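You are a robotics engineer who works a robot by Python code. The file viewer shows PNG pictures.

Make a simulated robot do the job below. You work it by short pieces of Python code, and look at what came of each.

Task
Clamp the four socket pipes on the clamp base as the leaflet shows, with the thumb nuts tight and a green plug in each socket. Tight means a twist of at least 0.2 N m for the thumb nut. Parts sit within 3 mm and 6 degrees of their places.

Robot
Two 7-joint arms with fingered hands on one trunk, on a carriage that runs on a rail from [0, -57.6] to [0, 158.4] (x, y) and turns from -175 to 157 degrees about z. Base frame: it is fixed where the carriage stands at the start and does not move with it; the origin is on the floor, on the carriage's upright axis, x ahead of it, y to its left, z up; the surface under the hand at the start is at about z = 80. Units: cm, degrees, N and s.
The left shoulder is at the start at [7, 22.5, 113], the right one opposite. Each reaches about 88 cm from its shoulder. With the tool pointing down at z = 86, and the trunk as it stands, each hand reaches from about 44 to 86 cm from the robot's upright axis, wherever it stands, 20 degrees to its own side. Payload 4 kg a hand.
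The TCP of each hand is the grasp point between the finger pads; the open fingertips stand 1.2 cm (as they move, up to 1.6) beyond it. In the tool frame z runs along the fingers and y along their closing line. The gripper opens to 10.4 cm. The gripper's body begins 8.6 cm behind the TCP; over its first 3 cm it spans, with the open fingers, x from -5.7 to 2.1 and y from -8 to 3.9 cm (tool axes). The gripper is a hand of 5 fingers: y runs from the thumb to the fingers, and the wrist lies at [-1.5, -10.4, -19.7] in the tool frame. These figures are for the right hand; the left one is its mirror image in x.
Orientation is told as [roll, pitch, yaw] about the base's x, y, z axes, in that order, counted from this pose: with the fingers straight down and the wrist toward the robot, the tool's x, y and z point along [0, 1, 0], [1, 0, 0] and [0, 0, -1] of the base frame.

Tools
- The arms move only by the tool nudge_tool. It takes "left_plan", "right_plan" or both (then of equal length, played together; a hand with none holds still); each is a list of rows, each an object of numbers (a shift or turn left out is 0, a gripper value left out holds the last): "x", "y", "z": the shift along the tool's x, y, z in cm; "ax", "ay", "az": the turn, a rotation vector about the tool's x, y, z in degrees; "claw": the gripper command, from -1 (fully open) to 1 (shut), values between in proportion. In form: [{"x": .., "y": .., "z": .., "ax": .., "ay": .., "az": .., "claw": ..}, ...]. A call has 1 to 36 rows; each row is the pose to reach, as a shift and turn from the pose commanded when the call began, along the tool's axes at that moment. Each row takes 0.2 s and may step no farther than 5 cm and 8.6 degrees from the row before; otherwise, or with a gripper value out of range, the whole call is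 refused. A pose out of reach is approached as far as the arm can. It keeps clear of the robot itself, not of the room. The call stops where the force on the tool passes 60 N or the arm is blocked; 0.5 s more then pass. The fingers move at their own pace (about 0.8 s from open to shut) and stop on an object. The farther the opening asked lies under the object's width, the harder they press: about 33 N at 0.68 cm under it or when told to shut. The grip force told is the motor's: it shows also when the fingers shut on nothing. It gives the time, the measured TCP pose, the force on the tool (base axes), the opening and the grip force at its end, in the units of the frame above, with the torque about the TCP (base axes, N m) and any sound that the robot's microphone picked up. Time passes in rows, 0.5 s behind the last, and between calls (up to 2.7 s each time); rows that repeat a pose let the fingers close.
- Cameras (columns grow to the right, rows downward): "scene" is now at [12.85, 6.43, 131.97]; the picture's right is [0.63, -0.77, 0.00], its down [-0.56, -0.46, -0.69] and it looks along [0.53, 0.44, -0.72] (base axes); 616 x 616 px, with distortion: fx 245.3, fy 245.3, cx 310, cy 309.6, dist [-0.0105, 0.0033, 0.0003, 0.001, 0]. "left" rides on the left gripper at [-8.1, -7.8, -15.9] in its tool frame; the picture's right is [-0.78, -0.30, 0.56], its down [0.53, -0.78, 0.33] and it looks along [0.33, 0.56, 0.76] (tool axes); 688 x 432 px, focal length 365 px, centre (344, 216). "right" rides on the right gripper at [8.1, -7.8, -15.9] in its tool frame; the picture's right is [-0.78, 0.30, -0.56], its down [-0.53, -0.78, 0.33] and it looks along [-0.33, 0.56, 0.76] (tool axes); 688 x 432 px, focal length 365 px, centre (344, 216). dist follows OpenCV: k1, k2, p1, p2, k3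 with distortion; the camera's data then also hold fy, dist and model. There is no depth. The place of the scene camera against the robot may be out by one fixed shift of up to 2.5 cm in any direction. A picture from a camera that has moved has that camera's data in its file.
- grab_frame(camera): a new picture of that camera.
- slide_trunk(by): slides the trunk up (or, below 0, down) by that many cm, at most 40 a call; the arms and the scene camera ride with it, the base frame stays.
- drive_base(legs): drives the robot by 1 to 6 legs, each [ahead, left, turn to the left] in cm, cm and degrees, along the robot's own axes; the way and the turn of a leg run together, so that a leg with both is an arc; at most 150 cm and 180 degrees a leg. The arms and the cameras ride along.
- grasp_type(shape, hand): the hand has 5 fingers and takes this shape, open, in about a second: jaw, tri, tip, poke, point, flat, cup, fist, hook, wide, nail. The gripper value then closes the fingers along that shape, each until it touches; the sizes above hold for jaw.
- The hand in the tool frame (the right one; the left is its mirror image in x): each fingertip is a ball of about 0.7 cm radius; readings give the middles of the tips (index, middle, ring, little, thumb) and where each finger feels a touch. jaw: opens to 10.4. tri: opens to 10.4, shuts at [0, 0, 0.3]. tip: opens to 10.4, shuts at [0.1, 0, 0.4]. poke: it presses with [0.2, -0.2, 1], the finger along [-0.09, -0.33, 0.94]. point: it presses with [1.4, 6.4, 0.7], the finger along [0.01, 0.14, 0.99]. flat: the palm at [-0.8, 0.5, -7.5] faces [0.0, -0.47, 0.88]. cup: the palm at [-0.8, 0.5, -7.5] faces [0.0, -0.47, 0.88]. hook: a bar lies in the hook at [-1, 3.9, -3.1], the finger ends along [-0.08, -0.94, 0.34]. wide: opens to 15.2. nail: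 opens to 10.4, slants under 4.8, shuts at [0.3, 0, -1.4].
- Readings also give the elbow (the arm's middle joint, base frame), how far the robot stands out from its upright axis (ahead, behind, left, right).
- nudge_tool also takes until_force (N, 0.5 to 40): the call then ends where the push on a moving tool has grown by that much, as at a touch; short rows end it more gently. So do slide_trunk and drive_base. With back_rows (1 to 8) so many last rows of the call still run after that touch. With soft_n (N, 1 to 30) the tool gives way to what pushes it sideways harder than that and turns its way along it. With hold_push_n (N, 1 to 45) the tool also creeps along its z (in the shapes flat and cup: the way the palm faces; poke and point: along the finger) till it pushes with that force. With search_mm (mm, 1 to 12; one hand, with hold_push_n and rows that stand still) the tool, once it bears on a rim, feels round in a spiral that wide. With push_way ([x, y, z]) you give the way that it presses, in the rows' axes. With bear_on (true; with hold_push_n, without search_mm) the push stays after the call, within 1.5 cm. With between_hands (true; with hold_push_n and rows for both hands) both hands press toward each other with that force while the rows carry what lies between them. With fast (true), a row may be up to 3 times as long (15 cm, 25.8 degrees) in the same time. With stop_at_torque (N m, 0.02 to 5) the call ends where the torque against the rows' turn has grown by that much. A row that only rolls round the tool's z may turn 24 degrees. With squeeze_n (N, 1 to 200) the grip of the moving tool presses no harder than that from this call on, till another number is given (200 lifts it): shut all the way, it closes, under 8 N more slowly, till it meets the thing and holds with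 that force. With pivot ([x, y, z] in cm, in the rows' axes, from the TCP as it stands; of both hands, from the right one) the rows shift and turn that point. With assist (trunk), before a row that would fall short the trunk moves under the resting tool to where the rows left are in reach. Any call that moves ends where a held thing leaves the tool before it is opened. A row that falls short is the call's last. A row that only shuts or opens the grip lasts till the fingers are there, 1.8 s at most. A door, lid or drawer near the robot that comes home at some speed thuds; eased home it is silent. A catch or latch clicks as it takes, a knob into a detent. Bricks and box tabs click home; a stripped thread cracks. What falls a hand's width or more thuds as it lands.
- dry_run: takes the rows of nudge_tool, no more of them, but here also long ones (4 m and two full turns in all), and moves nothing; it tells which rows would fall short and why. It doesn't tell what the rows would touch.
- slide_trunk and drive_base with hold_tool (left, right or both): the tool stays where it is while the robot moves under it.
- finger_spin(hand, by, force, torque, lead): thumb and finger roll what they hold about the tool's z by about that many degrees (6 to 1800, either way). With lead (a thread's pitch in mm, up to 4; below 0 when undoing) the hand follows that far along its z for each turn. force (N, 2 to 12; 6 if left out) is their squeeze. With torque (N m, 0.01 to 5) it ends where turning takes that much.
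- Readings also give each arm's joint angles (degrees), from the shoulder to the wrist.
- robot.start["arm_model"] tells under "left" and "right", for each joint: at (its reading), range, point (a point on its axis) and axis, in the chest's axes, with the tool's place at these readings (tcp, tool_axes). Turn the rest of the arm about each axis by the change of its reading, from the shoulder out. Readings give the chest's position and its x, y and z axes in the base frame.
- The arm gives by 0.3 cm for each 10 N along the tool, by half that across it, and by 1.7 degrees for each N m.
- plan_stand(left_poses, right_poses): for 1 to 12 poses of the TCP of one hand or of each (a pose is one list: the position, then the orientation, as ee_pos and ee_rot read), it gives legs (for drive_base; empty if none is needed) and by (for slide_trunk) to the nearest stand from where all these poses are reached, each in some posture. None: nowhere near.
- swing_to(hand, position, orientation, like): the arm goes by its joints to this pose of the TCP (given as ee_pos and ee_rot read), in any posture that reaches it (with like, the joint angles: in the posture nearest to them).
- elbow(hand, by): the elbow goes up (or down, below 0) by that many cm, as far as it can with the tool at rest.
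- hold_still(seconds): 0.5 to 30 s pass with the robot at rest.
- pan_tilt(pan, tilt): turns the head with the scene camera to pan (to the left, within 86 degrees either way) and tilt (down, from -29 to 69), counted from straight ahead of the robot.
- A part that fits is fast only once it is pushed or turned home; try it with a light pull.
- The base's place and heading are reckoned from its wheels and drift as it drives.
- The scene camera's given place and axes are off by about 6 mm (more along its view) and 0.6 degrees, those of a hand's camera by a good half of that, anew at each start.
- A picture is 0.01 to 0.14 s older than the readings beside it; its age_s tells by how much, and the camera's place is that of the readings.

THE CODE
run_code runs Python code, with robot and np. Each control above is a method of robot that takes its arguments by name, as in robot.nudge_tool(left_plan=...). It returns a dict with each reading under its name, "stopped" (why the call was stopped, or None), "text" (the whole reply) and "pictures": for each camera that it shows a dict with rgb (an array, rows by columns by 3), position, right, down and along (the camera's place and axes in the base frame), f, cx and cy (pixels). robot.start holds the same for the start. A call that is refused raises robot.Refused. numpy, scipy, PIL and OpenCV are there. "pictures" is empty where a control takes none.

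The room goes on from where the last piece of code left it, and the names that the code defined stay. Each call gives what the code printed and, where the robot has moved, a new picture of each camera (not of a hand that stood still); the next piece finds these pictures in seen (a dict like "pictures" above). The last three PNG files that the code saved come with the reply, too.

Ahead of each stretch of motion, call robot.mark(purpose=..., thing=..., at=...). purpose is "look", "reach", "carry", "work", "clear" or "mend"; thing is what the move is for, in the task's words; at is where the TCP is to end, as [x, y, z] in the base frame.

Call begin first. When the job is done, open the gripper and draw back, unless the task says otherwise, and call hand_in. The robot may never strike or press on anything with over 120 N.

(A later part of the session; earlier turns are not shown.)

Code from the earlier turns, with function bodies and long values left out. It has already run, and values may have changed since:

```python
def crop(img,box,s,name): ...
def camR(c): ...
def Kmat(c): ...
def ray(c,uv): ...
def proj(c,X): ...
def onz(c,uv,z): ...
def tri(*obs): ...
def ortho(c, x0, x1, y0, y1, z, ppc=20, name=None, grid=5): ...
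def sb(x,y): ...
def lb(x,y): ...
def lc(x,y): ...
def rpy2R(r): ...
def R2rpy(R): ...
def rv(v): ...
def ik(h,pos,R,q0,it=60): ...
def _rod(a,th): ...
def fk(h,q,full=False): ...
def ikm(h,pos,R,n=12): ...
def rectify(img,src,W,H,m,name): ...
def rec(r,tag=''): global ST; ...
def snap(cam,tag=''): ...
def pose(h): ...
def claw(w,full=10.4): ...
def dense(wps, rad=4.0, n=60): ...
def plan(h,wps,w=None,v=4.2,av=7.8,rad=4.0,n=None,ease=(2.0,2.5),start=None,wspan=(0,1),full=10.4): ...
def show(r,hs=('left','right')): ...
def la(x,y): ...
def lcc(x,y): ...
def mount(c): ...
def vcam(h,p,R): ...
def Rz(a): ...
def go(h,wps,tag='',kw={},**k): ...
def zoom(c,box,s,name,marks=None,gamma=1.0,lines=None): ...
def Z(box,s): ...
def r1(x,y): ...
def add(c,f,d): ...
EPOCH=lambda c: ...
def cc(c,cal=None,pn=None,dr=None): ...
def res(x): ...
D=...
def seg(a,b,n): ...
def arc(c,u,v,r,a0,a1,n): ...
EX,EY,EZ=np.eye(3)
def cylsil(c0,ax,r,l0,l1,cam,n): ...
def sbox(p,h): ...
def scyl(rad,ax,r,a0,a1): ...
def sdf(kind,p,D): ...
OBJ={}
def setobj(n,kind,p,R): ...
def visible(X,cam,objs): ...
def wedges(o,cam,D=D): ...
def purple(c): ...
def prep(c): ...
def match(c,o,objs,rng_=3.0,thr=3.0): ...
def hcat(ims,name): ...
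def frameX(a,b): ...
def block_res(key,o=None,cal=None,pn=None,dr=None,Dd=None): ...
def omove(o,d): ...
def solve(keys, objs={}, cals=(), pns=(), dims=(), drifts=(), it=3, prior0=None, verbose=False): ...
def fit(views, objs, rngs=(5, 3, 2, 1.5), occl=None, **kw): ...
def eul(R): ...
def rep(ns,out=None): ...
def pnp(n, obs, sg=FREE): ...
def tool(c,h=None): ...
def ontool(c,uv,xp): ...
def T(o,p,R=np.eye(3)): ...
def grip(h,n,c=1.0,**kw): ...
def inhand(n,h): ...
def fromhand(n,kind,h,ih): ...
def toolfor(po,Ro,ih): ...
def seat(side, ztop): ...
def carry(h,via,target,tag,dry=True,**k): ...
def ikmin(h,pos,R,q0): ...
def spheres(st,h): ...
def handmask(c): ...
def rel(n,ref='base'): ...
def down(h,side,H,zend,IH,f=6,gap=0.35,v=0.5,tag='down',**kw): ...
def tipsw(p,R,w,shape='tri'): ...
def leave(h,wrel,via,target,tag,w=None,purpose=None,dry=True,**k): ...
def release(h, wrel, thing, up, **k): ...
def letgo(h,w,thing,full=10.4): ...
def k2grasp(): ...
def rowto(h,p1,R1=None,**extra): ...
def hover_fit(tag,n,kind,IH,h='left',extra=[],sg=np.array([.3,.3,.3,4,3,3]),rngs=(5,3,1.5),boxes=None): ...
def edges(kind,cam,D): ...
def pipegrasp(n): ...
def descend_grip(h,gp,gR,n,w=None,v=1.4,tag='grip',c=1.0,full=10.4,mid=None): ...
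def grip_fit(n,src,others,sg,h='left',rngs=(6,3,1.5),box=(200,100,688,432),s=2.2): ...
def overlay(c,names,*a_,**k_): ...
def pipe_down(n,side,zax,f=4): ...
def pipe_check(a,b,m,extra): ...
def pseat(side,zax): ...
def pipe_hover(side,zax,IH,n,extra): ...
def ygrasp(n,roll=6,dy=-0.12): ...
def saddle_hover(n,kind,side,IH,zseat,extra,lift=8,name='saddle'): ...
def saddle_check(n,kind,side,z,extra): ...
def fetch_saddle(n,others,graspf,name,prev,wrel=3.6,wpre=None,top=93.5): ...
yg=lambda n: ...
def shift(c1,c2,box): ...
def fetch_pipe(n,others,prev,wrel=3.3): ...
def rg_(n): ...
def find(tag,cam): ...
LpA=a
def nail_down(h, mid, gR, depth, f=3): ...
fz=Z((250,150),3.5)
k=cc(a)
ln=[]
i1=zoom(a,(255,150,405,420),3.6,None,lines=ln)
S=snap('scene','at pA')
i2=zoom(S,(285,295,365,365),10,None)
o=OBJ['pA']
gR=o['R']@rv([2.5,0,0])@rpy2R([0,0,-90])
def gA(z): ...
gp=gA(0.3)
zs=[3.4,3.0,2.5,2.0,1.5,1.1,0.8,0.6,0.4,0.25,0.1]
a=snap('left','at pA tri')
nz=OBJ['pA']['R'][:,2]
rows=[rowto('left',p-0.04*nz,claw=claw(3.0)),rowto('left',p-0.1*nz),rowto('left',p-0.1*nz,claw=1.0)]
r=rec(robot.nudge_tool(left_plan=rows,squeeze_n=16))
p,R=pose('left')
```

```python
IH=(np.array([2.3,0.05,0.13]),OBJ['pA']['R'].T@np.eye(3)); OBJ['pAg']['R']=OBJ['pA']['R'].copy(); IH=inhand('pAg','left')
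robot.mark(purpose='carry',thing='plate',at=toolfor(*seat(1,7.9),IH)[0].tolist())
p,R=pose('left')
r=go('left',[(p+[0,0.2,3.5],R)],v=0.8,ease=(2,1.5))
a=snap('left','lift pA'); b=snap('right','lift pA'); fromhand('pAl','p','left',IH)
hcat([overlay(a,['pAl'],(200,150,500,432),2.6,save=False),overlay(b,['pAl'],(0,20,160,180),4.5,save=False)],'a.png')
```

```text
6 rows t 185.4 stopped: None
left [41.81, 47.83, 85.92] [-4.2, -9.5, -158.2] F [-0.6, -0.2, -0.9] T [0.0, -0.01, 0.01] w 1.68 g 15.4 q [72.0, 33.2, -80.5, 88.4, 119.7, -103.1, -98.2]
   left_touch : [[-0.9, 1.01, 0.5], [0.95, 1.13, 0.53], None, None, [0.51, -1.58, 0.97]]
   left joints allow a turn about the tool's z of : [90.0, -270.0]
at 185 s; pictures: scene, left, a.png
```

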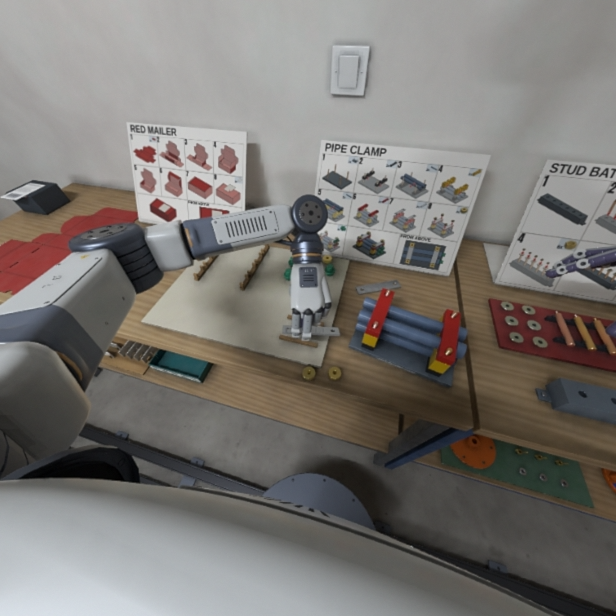

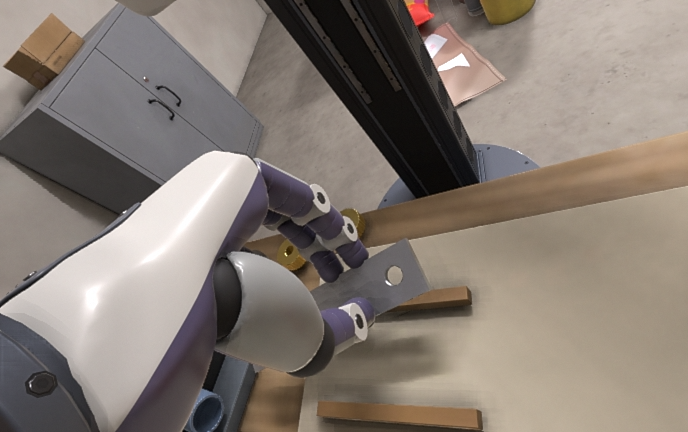

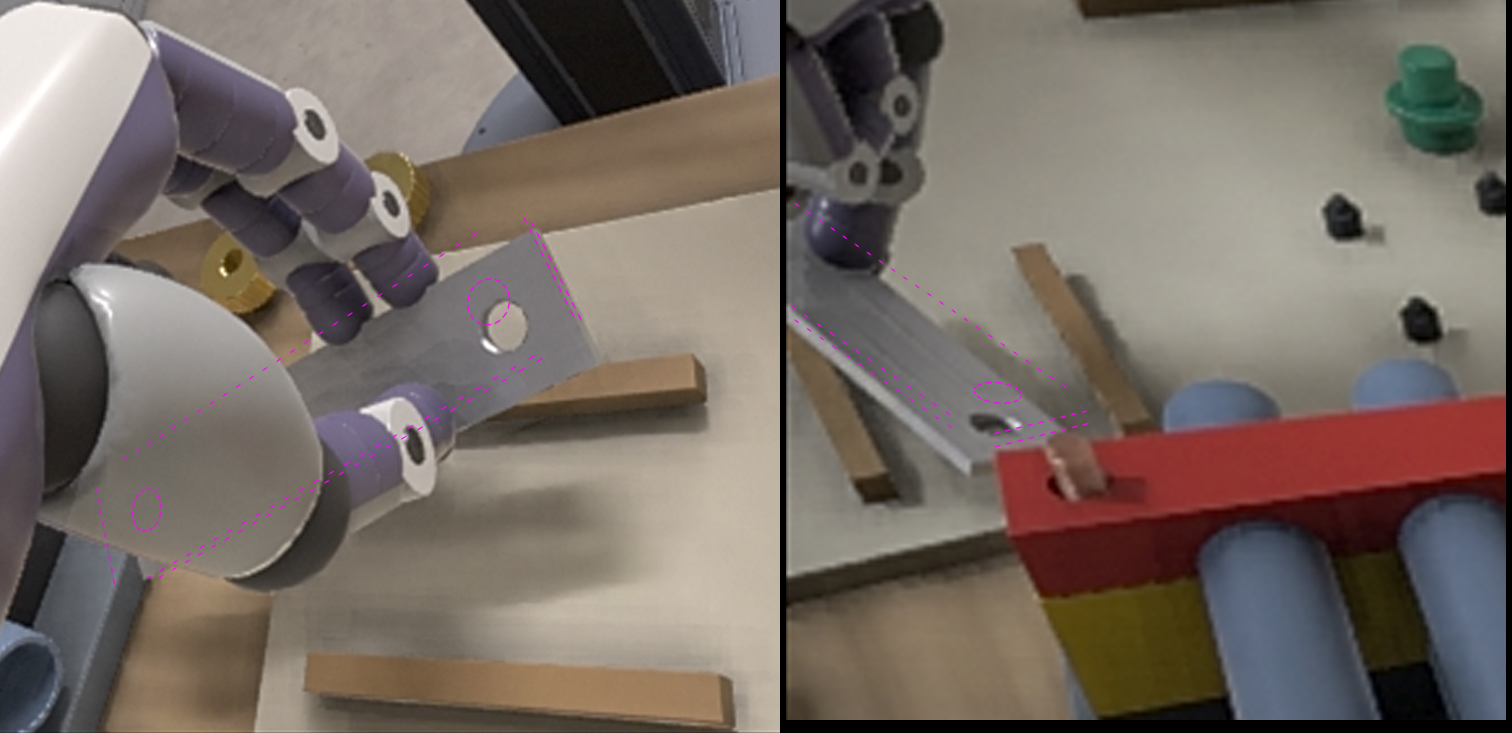

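```python
r=rec(robot.hold_still(seconds=1.5)); show(r,('left',)); print(r['left_fingertips'])
a2=snap('left','lift pA2'); b2=snap('right','lift pA2')
print(shift(a,a2,(380,236,432,300)))
fa=Z((200,150),2.6); fb=Z((0,20),4.5)
print(pnp('pAl',[(a,[-4.81,0,0],fa(505,326)),(a,[-6.21,-1.4,0],fa(533,228)),(a,[-6.21,1.4,0],fa(597,355)),(b,[4.81,0,0],fb(995-786,424)),(b,[6.21,-1.4,0],fb(970-786,463))],np.array([.5,.5,.5,15,8,8])))
out=fit([(a2,['pAl']),(b2,['pAl','rL'])],{'pAl':np.array([.3,.3,.3,6,3,3])},rngs=(3,2,1.5)); rep(['pAl'],out)
IH=inhand('pAl','left'); print(IH[0],eul(IH[1]))
hcat([overlay(a2,['pAl'],(200,150,500,432),2.6,save=False),overlay(b2,['pAl'],(0,20,160,180),4.5,save=False)],'a.png')
```

```text
t 186.9 stopped: None
left [41.81, 47.84, 85.9] [-4.4, -9.3, -158.3] F [0.0, 0.0, -0.5] T [0.0, -0.01, -0.01] w 1.63 g 16.7 q [71.9, 33.2, -80.5, 88.4, 119.7, -103.1, -98.2]
   left_mean force : [-0.16, -0.2, -1.11]
   left_touch : [[-0.9, 1.02, 0.55], [0.95, 1.09, 0.52], None, None, [0.28, -1.61, 1.08]]
   right_mean force : [0.18, 0.07, 0.11]
[[-0.88, 1.53, 0.41], [0.89, 1.51, 0.27], [2.45, -0.4, -6.5], [3.7, -0.46, -7.1], [-0.24, -1.52, 0.17]]
[ 1.13 -2.61]
[-0.24 -1.25  0.3  -0.   -0.04  0.95 -0.17  0.14  0.53 -0.12]
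pAl [42.58 45.75 84.94] [-15.34   4.63 -71.23] [0.02 0.03 0.03 0.57 1.06 0.34]
n 241 median 0.3
[ 2.29 -0.1   0.78] [174.15  -0.65   2.13]
at 187 s; pictures: scene, a.png
```

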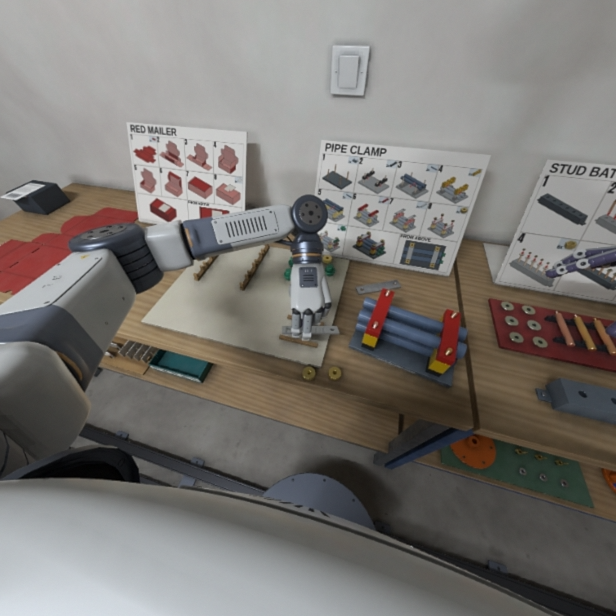

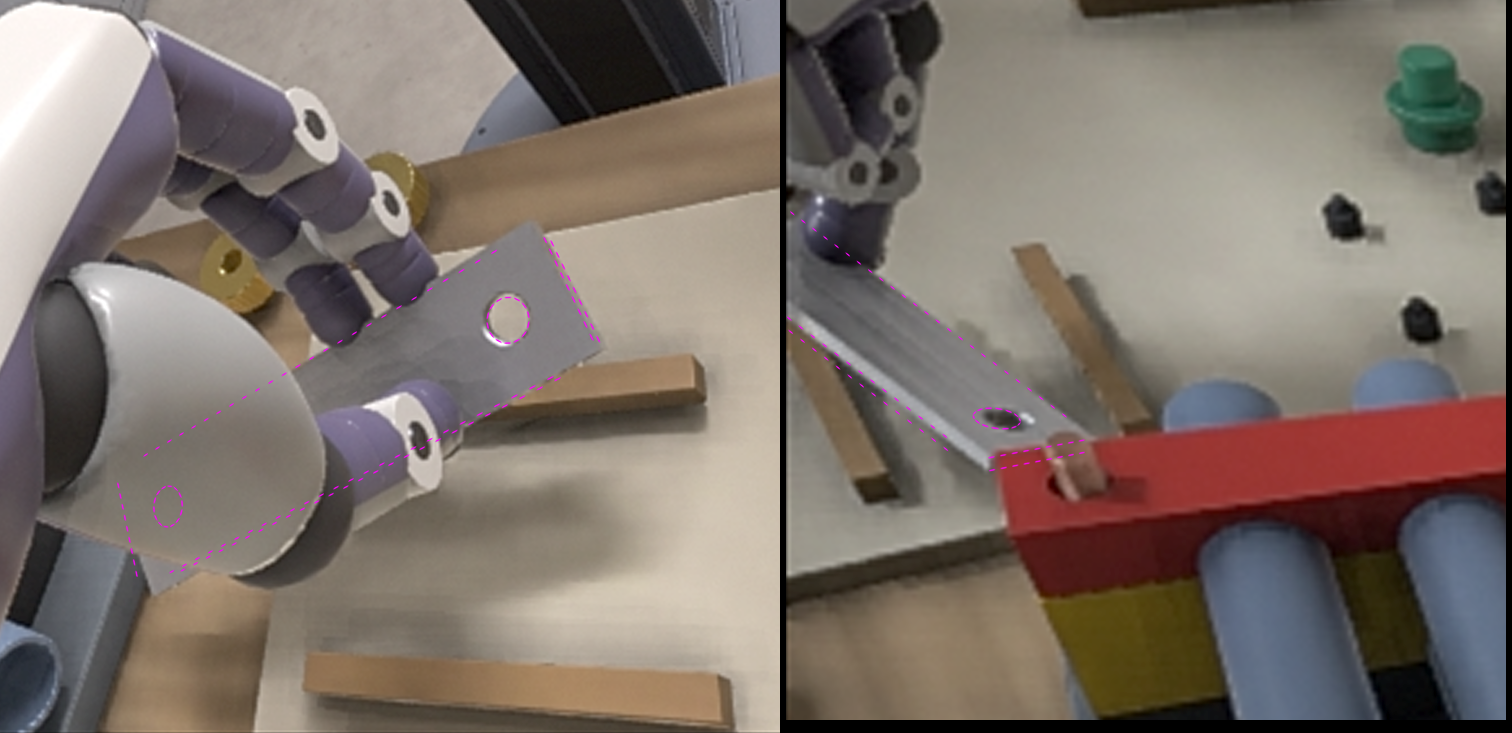

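```python
po=np.array([44.2,60.0,81.03+D['Hp']]); Ro=Rz(-12)
tp,tR=toolfor(po,Ro,IH); p,R=pose('left'); print(tp,R2rpy(tR))
robot.mark(purpose='mend',thing='plate',at=tp.tolist())
r=carry('left',[(np.r_[tp[:2]+[0,-2],p[2]-0.6],tR)],(tp+[0,0,1.0],tR),'over mat',rad=2,v=2.5,av=6,ease=(2,2))
print(r['left_fingertips'])
if r['left_width']>1.2:
    p,R=pose('left')
    r=rec(robot.nudge_tool(left_plan=[rowto('left',p-[0,0,z]) for z in(0.3,0.6,0.8,1.0,1.2,1.4)],until_force=2.5)); show(r,('left',))
```

```text
[41.9  60.22 82.13] [  0.87   5.82 -99.86]
14 rows t 190.1 stopped: None
left [41.99, 60.33, 82.98] [1.0, 6.0, -100.0] F [1.0, -0.2, -1.5] T [-0.01, 0.05, 0.0] w 1.67 g 15.7 q [66.3, 68.2, -78.7, 111.9, 105.3, -66.9, -64.2]
   left_touch : [[-0.8, 1.12, 0.41], [0.92, 0.98, 0.5], None, None, [0.43, -1.6, 0.95]]
   left joints allow a turn about the tool's z of : [150.0, -140.0]
[[-0.84, 1.6, 0.31], [0.95, 1.53, 0.38], [2.45, -0.4, -6.5], [3.7, -0.46, -7.1], [-0.1, -1.34, 0.19]]
t 191.7 stopped: stopped in row 6 (left hand): the force on the tool changed by as much as was asked; the commanded pose now lies on the row's line, as far along as the tool got
left [41.95, 60.11, 82.39] [1.1, 6.0, -100.0] F [0.4, 0.9, 1.2] T [-0.01, 0.06, 0.01] w 1.56 g 16.4 q [65.4, 68.1, -78.9, 111.6, 104.7, -66.1, -64.7]
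   left_touch : [[-0.94, 1.2, 0.69], [0.88, 1.08, 0.47], None, None, [0.37, -1.61, 0.96]]
   left joints allow a turn about the tool's z of : [150.0, -180.0]
   stopped in row 6 (left hand) : the force on the tool changed by as much as was asked; the commanded pose now lies on the row's line, as far along as the tool got
at 192 s; pictures: scene, left
```

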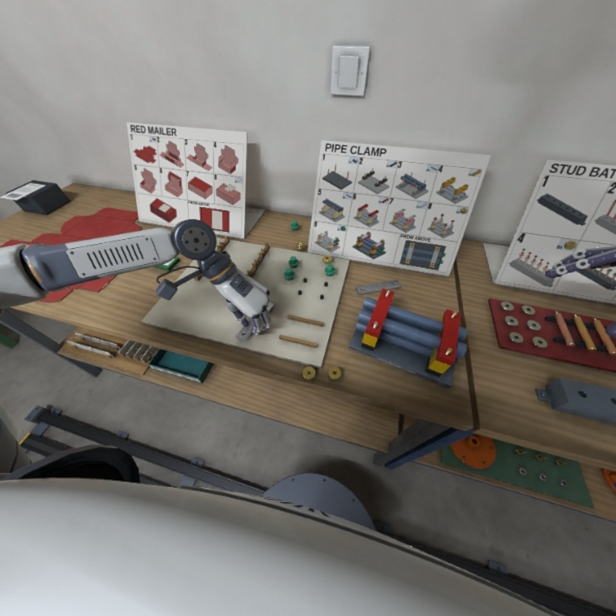

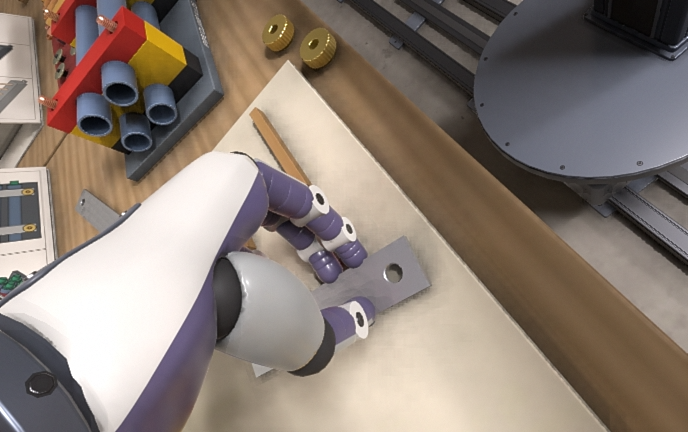

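```python
p,R=pose('left'); gR=Rz(-12)@rpy2R([0,0,-90])
rows=[{'claw':claw(3.6)}]+plan('left',[(p+[0,0,1.8],R),(np.array([44.2,60.0,85.0]),gR)],v=1.5,rad=1.2,ease=(1.5,2))
r=rec(robot.nudge_tool(left_plan=rows)); show(r,('left',))
r=rec(robot.grasp_type(shape='nail',hand='left'))
a=snap('left','pA flat'); setobj('pAf','p',[44.2,60,81.03+D['Hp']],Rz(-12))
out=fit([(a,['pAf'])],{'pAf':np.array([.5,.5,.03,1e-3,1e-3,5])},rngs=(10,6,3,1.5)); rep(['pAf'],out)
overlay(a,['pAf'],(250,150,560,432),3.2,'a.png')
```

```text
t 193.7 stopped: None
left [44.11, 60.04, 84.78] [-0.1, -0.2, -101.8] F [0.5, -0.8, -0.3] T [-0.01, 0.03, 0.03] w 3.74 g 0.1 q [66.2, 65.8, -75.5, 104.4, 114.1, -70.8, -71.7]
   left joints allow a turn about the tool's z of : [130.0, -200.0]
pAf [44.37 60.29 81.41] [ -0.     0.   -12.33] [0.01 0.01 0.03 0.   0.   0.14]
n 100 median 0.29
at 195 s; pictures: scene, left, a.png
```

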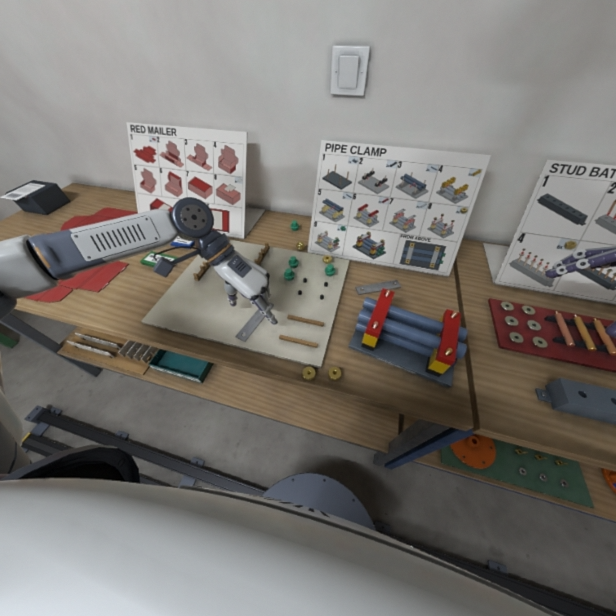

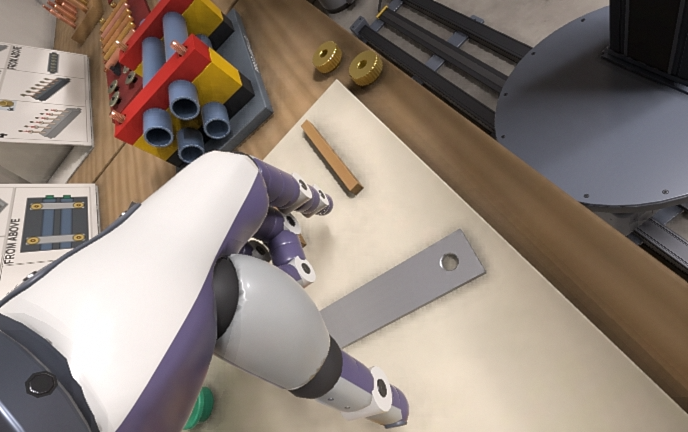

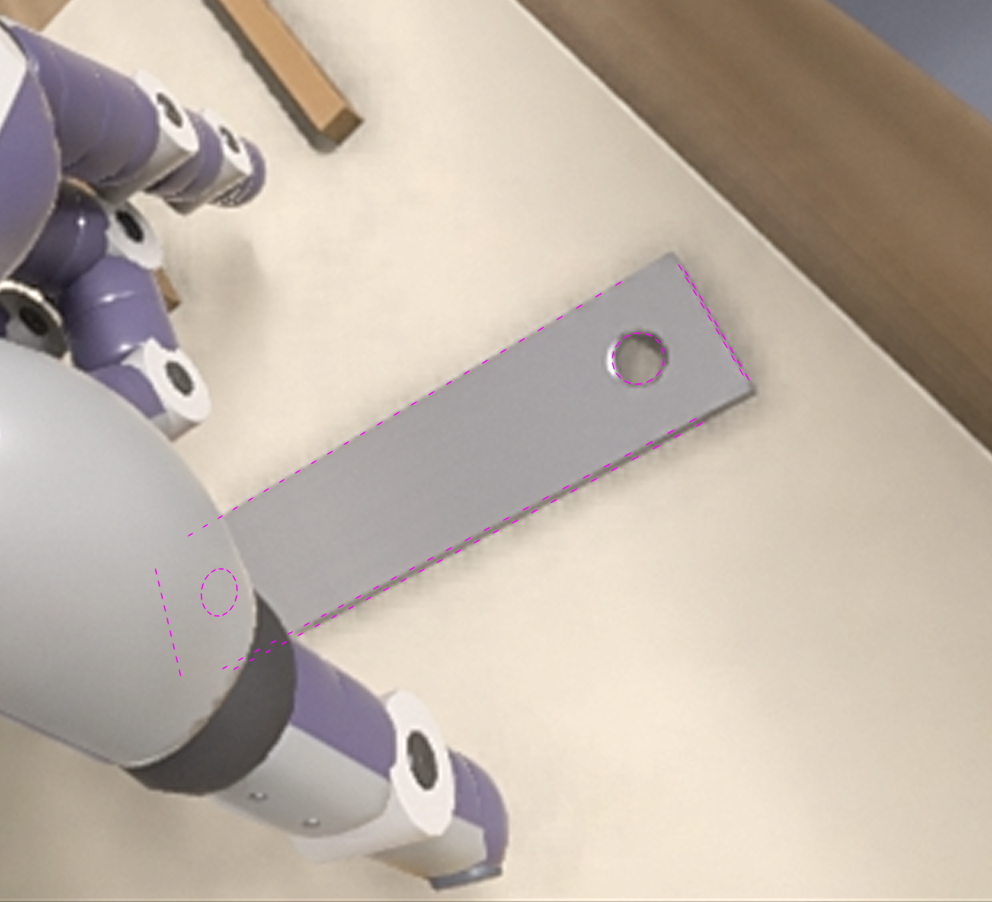

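```python
NM=np.array([-0.14,-0.11,-1.47])
def nail_down(h,mid,gR,zsurf,w,f=3,nm=NM):
    end=np.r_[mid[:2],zsurf+0.76]-gR@nm; p,R=pose(h); d=p[2]-end[2]
    hs=[];x=d
    while x>-0.55:
        x-=0.5 if x>1.0 else 0.18; hs.append(x)
    rows=[]
    for i,x in enumerate(hs):
        f_=min(1,(i+1)/3); q=end+[0,0,x]; q[:2]+=(p[:2]-end[:2])*(1-f_)
        rows.append(rowto(h,q,gR,**({'claw':claw(w)} if w else {})))
    r=rec(robot.nudge_tool(**{h+'_plan':rows},until_force=f)); print(len(rows),'rows; expected',end,end=' '); show(r,(h,)); return r
o=OBJ['pAf']; gR=o['R']@rpy2R([0,0,-90])
robot.mark(purpose='reach',thing='plate',at=[44.4,60.3,80.4])
r=nail_down('left',o['p'],gR,81.03,3.8)
p,R=pose('left'); print(((np.array(r['left_fingertips'])@R.T+p)-o['p'])@o['R'])
a=snap('left','at pAf'); overlay(a,['pAf'],(250,150,560,432),3,'a.png')
```

```text
16 rows; expected [44.49 60.15 80.32] t 198.4 stopped: stopped in row 16 (left hand): the force on the tool changed by as much as was asked; the commanded pose now lies on the row's line, as far along as the tool got
left [44.58, 60.11, 80.18] [0.2, -0.2, -102.2] F [-0.2, 0.7, 0.8] T [-0.06, 0.06, 0.01] w 3.75 g 0.1 q [61.6, 63.6, -76.5, 100.6, 112.0, -67.7, -76.1]
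   left_touch : [[-0.52, 2.24, -0.72], None, None, None, None]
   left joints allow a turn about the tool's z of : [130.0, -200.0]
   stopped in row 16 (left hand) : the force on the tool changed by as much as was asked; the commanded pose now lies on the row's line, as far along as the tool got
[[ 0.06 -2.75  0.21]
 [ 1.1   0.25  3.47]
 [ 2.71  0.61  4.4 ]
 [ 3.78  0.72  4.93]
 [ 0.04  2.63  0.23]]
at 198 s; pictures: scene, left, a.png
```

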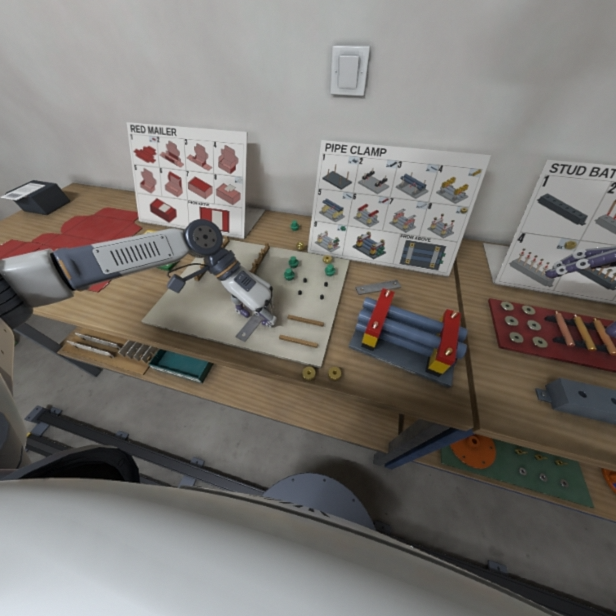

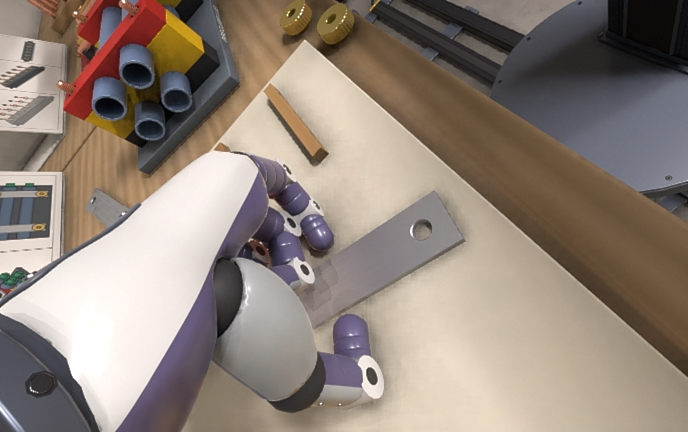

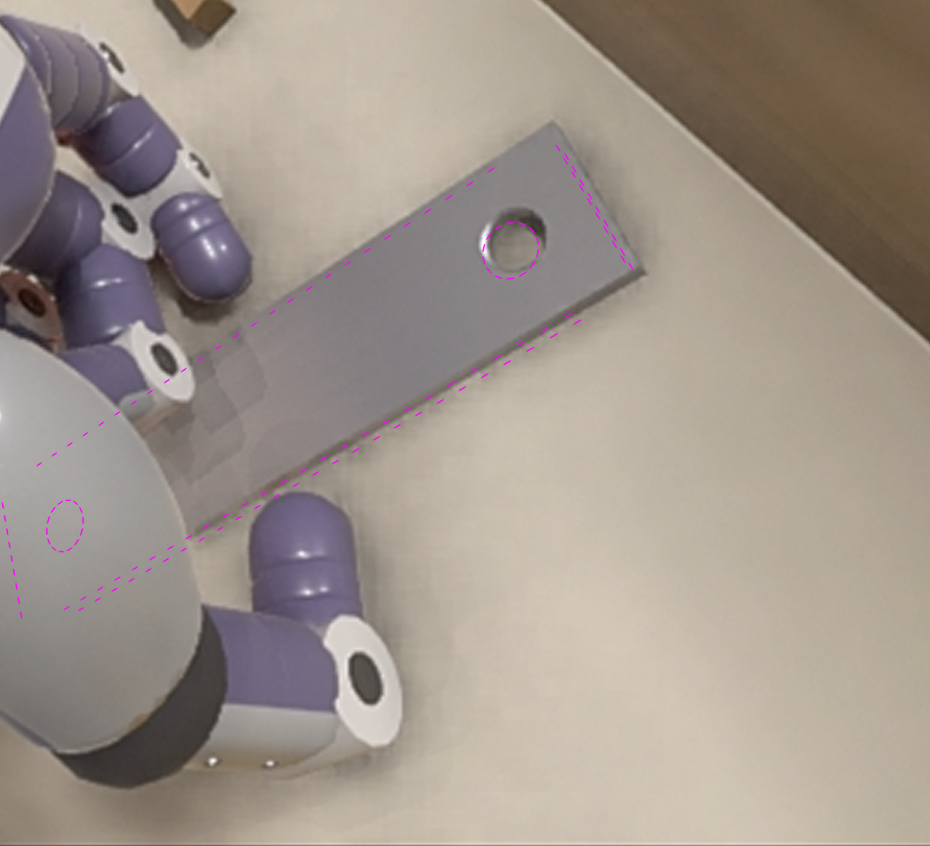

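```python
r=rec(robot.nudge_tool(left_plan=[{'claw':1.0}],squeeze_n=7,hold_push_n=3)); show(r,('left',)); print(r['left_fingertips'])
a=snap('left','grip pAf'); zoom(a,(250,150,560,432),3,'b.png')
```

```text
t 200.4 stopped: None
left [44.67, 60.22, 80.23] [0.2, -0.1, -102.1] F [0.2, 0.7, 4.6] T [0.01, 0.0, -0.02] w 2.31 g 7.0 q [61.5, 63.6, -76.5, 100.6, 111.9, -67.7, -76.1]
   left_touch : [[-0.06, 1.29, -0.92], None, None, None, [-0.03, -1.47, -0.9]]
   left joints allow a turn about the tool's z of : [130.0, -200.0]
[[-0.3, 1.8, -1.39], [0.92, -0.28, -5.66], [2.52, -0.57, -6.46], [3.58, -0.66, -6.86], [-0.2, -2.13, -1.51]]
at 200 s; pictures: scene, left, b.png
```

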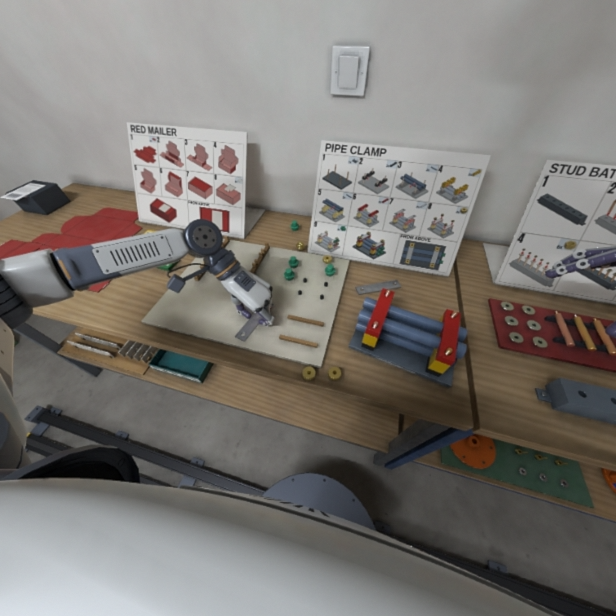

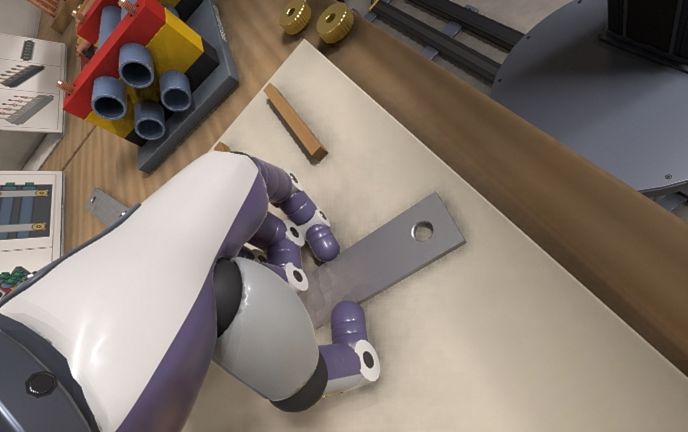

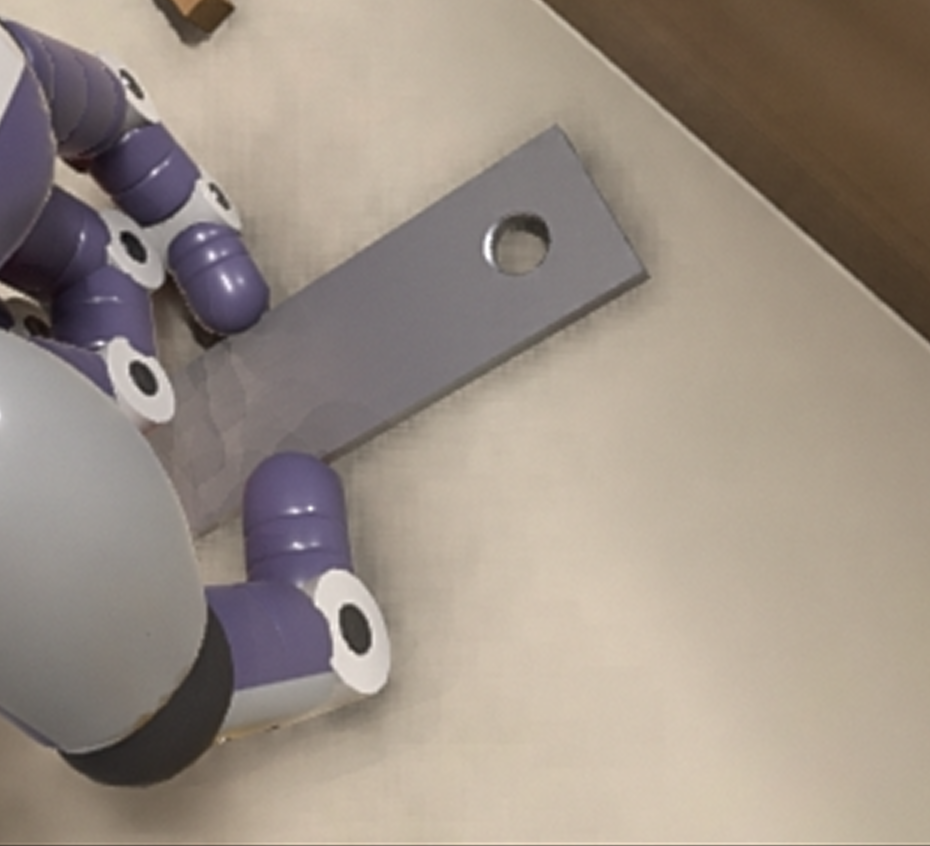

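```python
robot.mark(purpose='carry',thing='plate',at=[49.4,31.8,88.2])
p,R=pose('left')
r=rec(robot.nudge_tool(left_plan=[rowto('left',p+[0,0,z]) for z in(0.4,1.2,2.0,2.6)])); show(r,('left',)); print(r['left_fingertips'])
a=snap('left','lift pAf'); p,R=pose('left'); setobj('pAl','p',p+R@np.array([-0.2,-0.1,-1.08]),R@rpy2R([0,0,-90]).T)
overlay(a,['pAl'],(250,150,560,432),3,'b.png')
```

```text
t 201.6 stopped: None
left [44.57, 60.36, 82.51] [0.1, -0.1, -102.2] F [0.2, -0.3, -1.0] T [-0.02, -0.01, 0.01] w 2.27 g 7.2 q [63.3, 64.5, -75.0, 102.2, 112.7, -70.0, -74.1]
   left_touch : [[0.13, 1.23, -0.78], None, None, None, [0.11, -1.48, -0.68]]
   left joints allow a turn about the tool's z of : [130.0, -200.0]
[[-0.3, 1.8, -1.39], [0.91, -0.25, -5.88], [2.51, -0.49, -6.45], [3.72, -0.48, -7.09], [-0.27, -2.03, -1.57]]
at 202 s; pictures: scene, left, b.png
```

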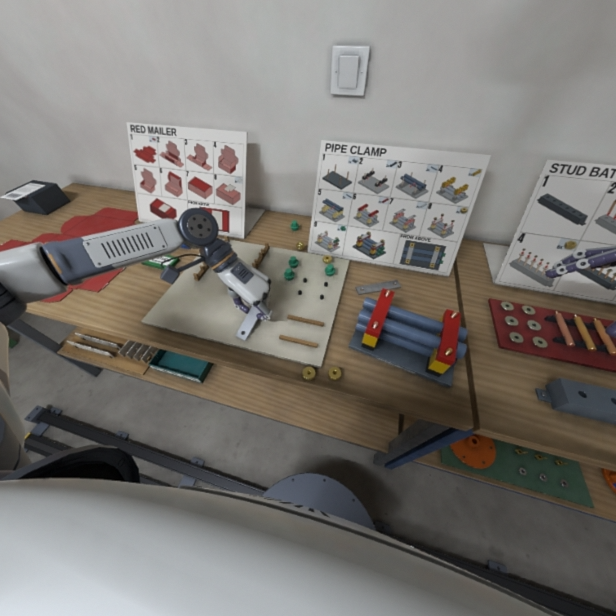

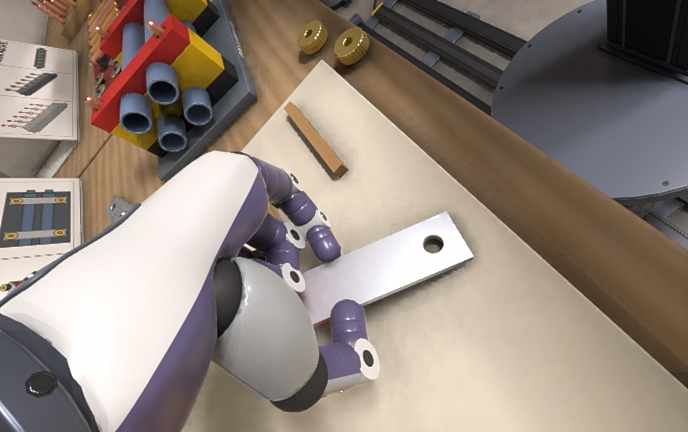

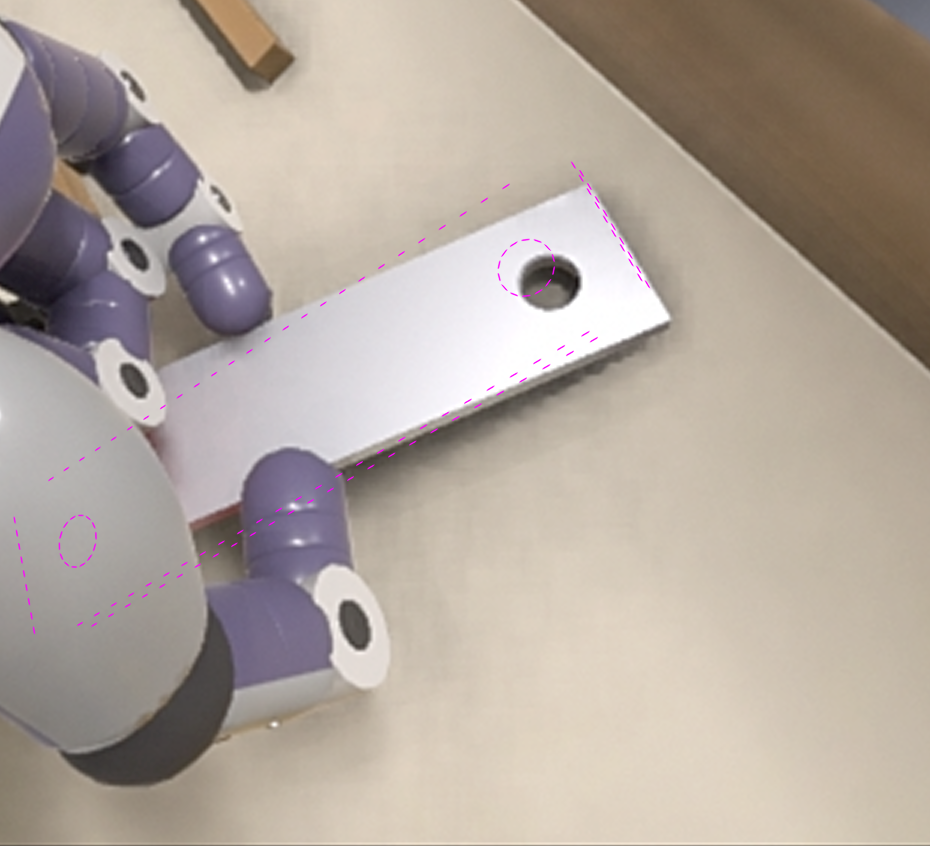

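```python
fa=Z((250,150),3); S=snap('scene','lift pAf')
print(pnp('pAl',[(a,[-4.81,0,0],fa(549,281)),(a,[-6.21,-1.4,0],fa(589,182)),(a,[-6.21,1.4,0],fa(670,320)),(a,[1.0,-1.4,0],fa(160,367))][:3],np.array([.2,.1,.1,3,15,5])))
out=fit([(a,['pAl'])],{'pAl':np.array([.2,.1,.1,3,8,3])},rngs=(6,3,2,1.5)); rep(['pAl'],out)
IH=inhand('pAl','left'); print(IH[0],eul(IH[1])); print(T(OBJ['pAl'],[-6.21,0,-0.36])[0])
hcat([overlay(a,['pAl'],(250,150,560,432),2.6,save=False),zoom(S,(220,290,290,360),10,None)],'a.png')
```

```text
[-0.33  0.73  0.08 -0.15  0.31 -0.41]
pAl [44.18 60.3  83.71] [ -0.32 -17.84 -12.58] [0.03 0.04 0.08 1.2  1.33 0.6 ]
n 66 median 0.16
[-0.37  0.15 -1.2 ] [179.78  17.74   0.42]
[38.52 61.56 81.46]
at 202 s; pictures: a.png
```

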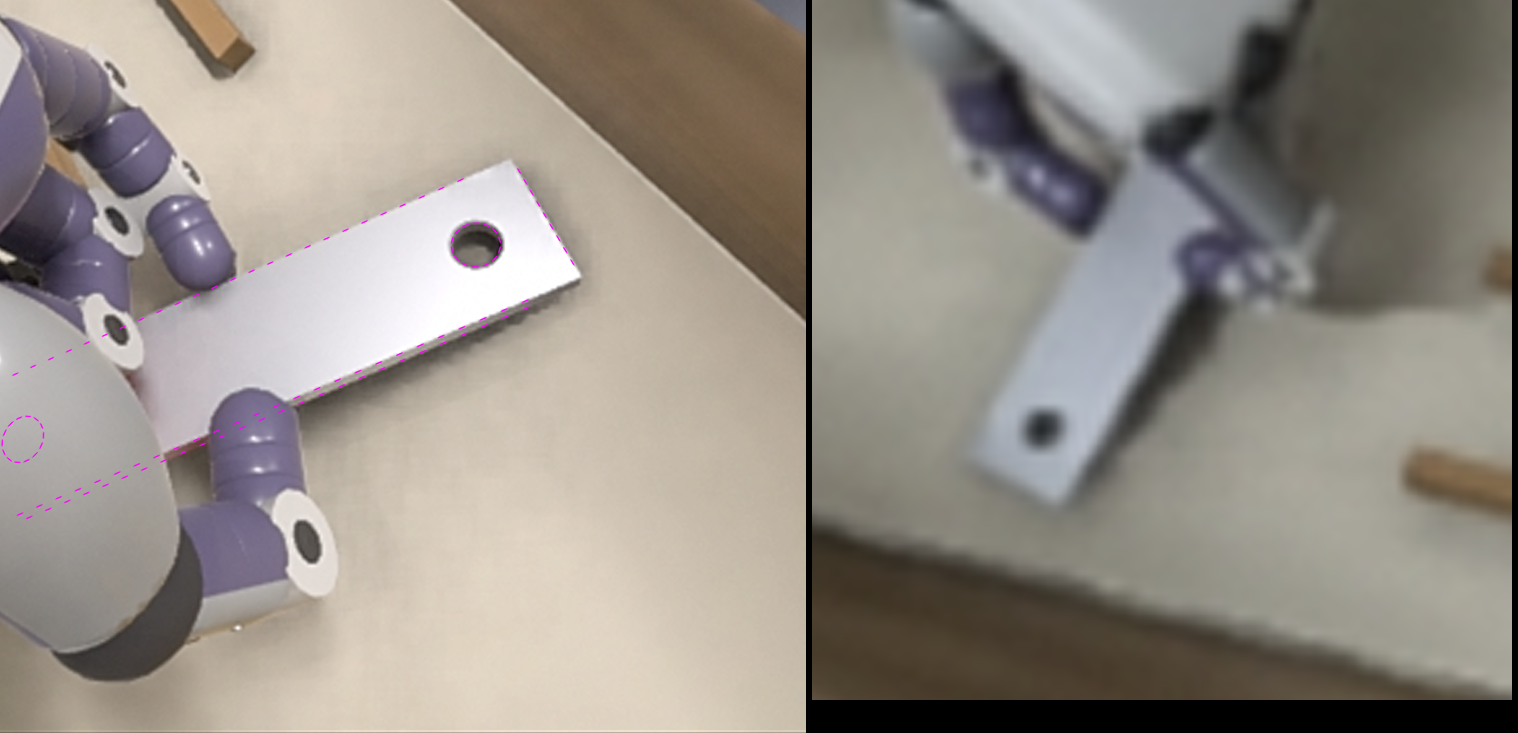

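```python
tp,tR=toolfor(np.array([44.6,59.0,86.0]),Rz(-11.5),IH); print(tp,R2rpy(tR))
r=go('left',[(tp,tR)],v=1.2,av=5,ease=(2,2)); print(r['left_fingertips'])
a=snap('left','lift pAf2'); b=snap('right','lift pAf2'); fromhand('pAl','p','left',IH)
hcat([overlay(a,['pAl'],(250,150,560,432),2.6,save=False),overlay(b,['pAl'],(0,0,160,100),4.5,save=False)],'a.png')
```

```text
[44.61 59.16 84.75] [ -17.73    0.34 -101.1 ]
6 rows t 203.3 stopped: None
left [44.64, 59.04, 84.84] [-18.0, 0.6, -101.2] F [0.3, 0.9, -1.9] T [-0.01, 0.04, 0.0] w 2.09 g 7.1 q [68.4, 54.6, -76.5, 90.9, 117.7, -86.0, -62.9]
   left_touch : [[0.25, 1.36, -0.86], None, None, None, [0.05, -1.5, -0.79]]
   left joints allow a turn about the tool's z of : [120.0, -230.0]
[[-0.22, 1.67, -1.39], [0.91, -0.25, -5.88], [2.49, -0.49, -6.69], [3.69, -0.53, -7.14], [-0.28, -1.99, -1.4]]
at 203 s; pictures: scene, left, a.png
```

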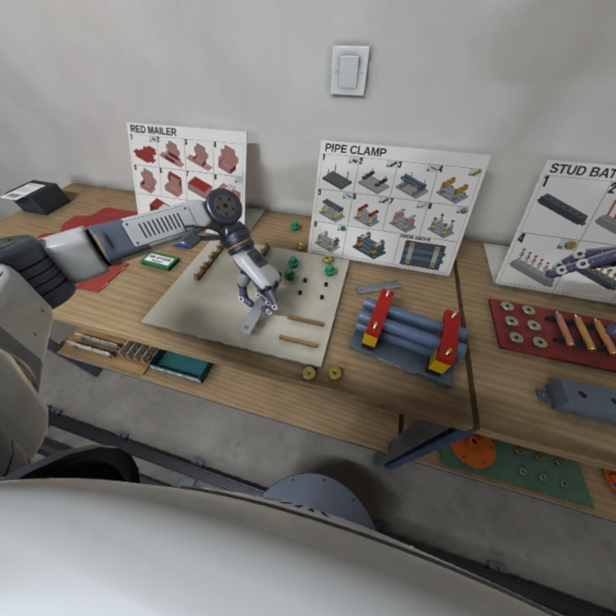

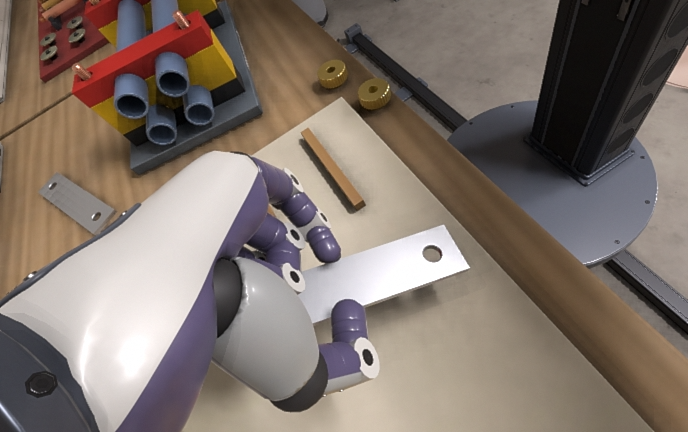

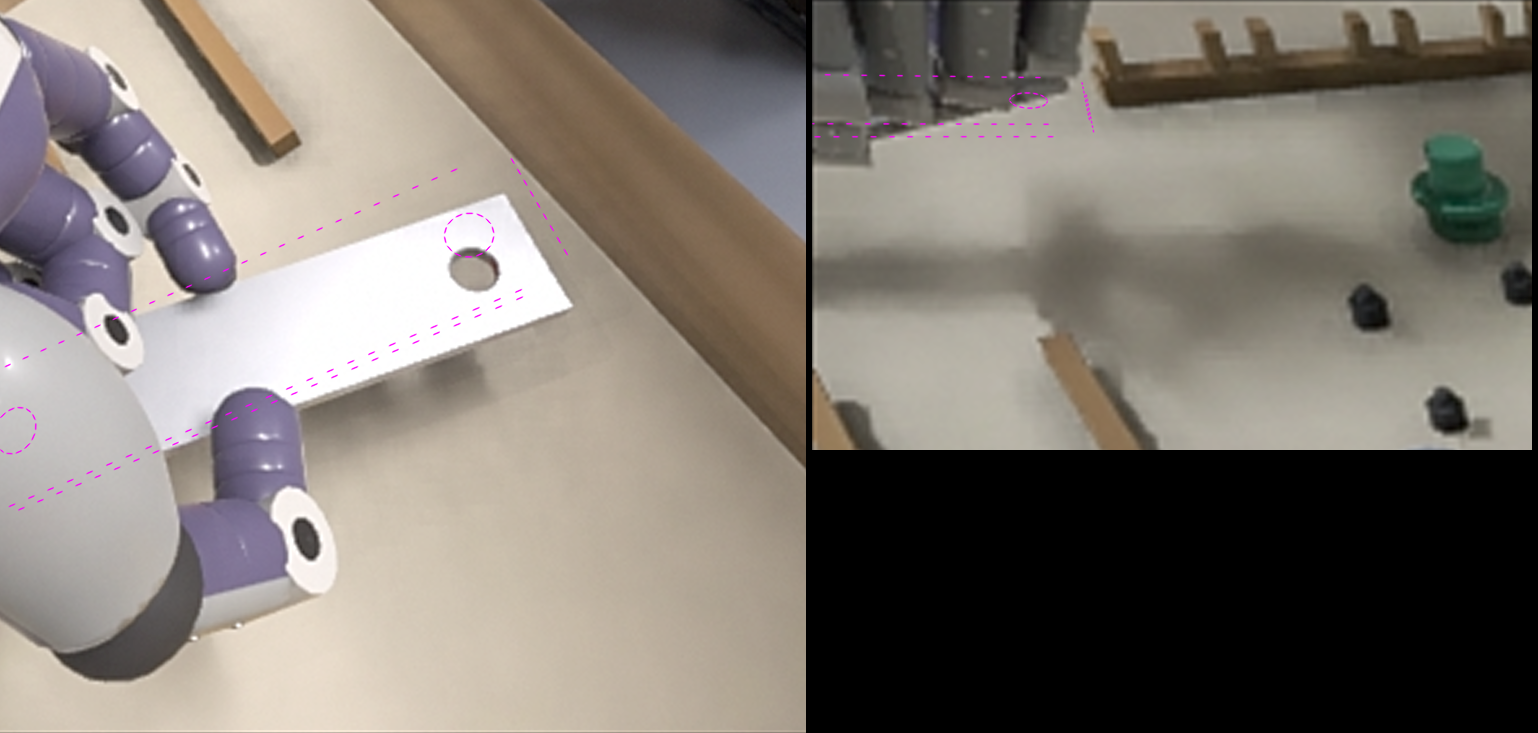

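```python
fa=Z((250,150),2.6)
print(pnp('pAl',[(a,[-4.81,0,0],fa(474,269)),(a,[-6.21,-1.4,0],fa(504,194)),(a,[-6.21,1.4,0],fa(573,305))],np.array([.2,.1,.1,3,15,5])))
out=fit([(a,['pAl'])],{'pAl':np.array([.2,.1,.1,3,8,3])},rngs=(6,3,2,1.5)); rep(['pAl'],out)
IH=inhand('pAl','left'); print(IH[0],eul(IH[1]),'far end in tool',IH[0]+IH[1]@[6.2,0,0])
S=snap('scene','lift pAf2')
hcat([overlay(a,['pAl'],(250,150,560,432),2.0,save=False),overlay(b,['pAl'],(0,0,100,70),5,save=False),zoom(S,(225,270,295,345),8,None)],'a.png')
```

```text
[-0.27 -0.47  0.36  0.22 -0.19  0.09]
pAl [44.69 59.15 86.02] [  0.74 -12.81 -10.6 ] [0.05 0.04 0.09 1.18 1.17 0.55]
n 57 median 0.14
[-0.34 -0.13 -1.13] [179.86  30.8   -0.83] far end in tool [ 4.99 -0.2  -4.3 ]
at 203 s; pictures: a.png
```

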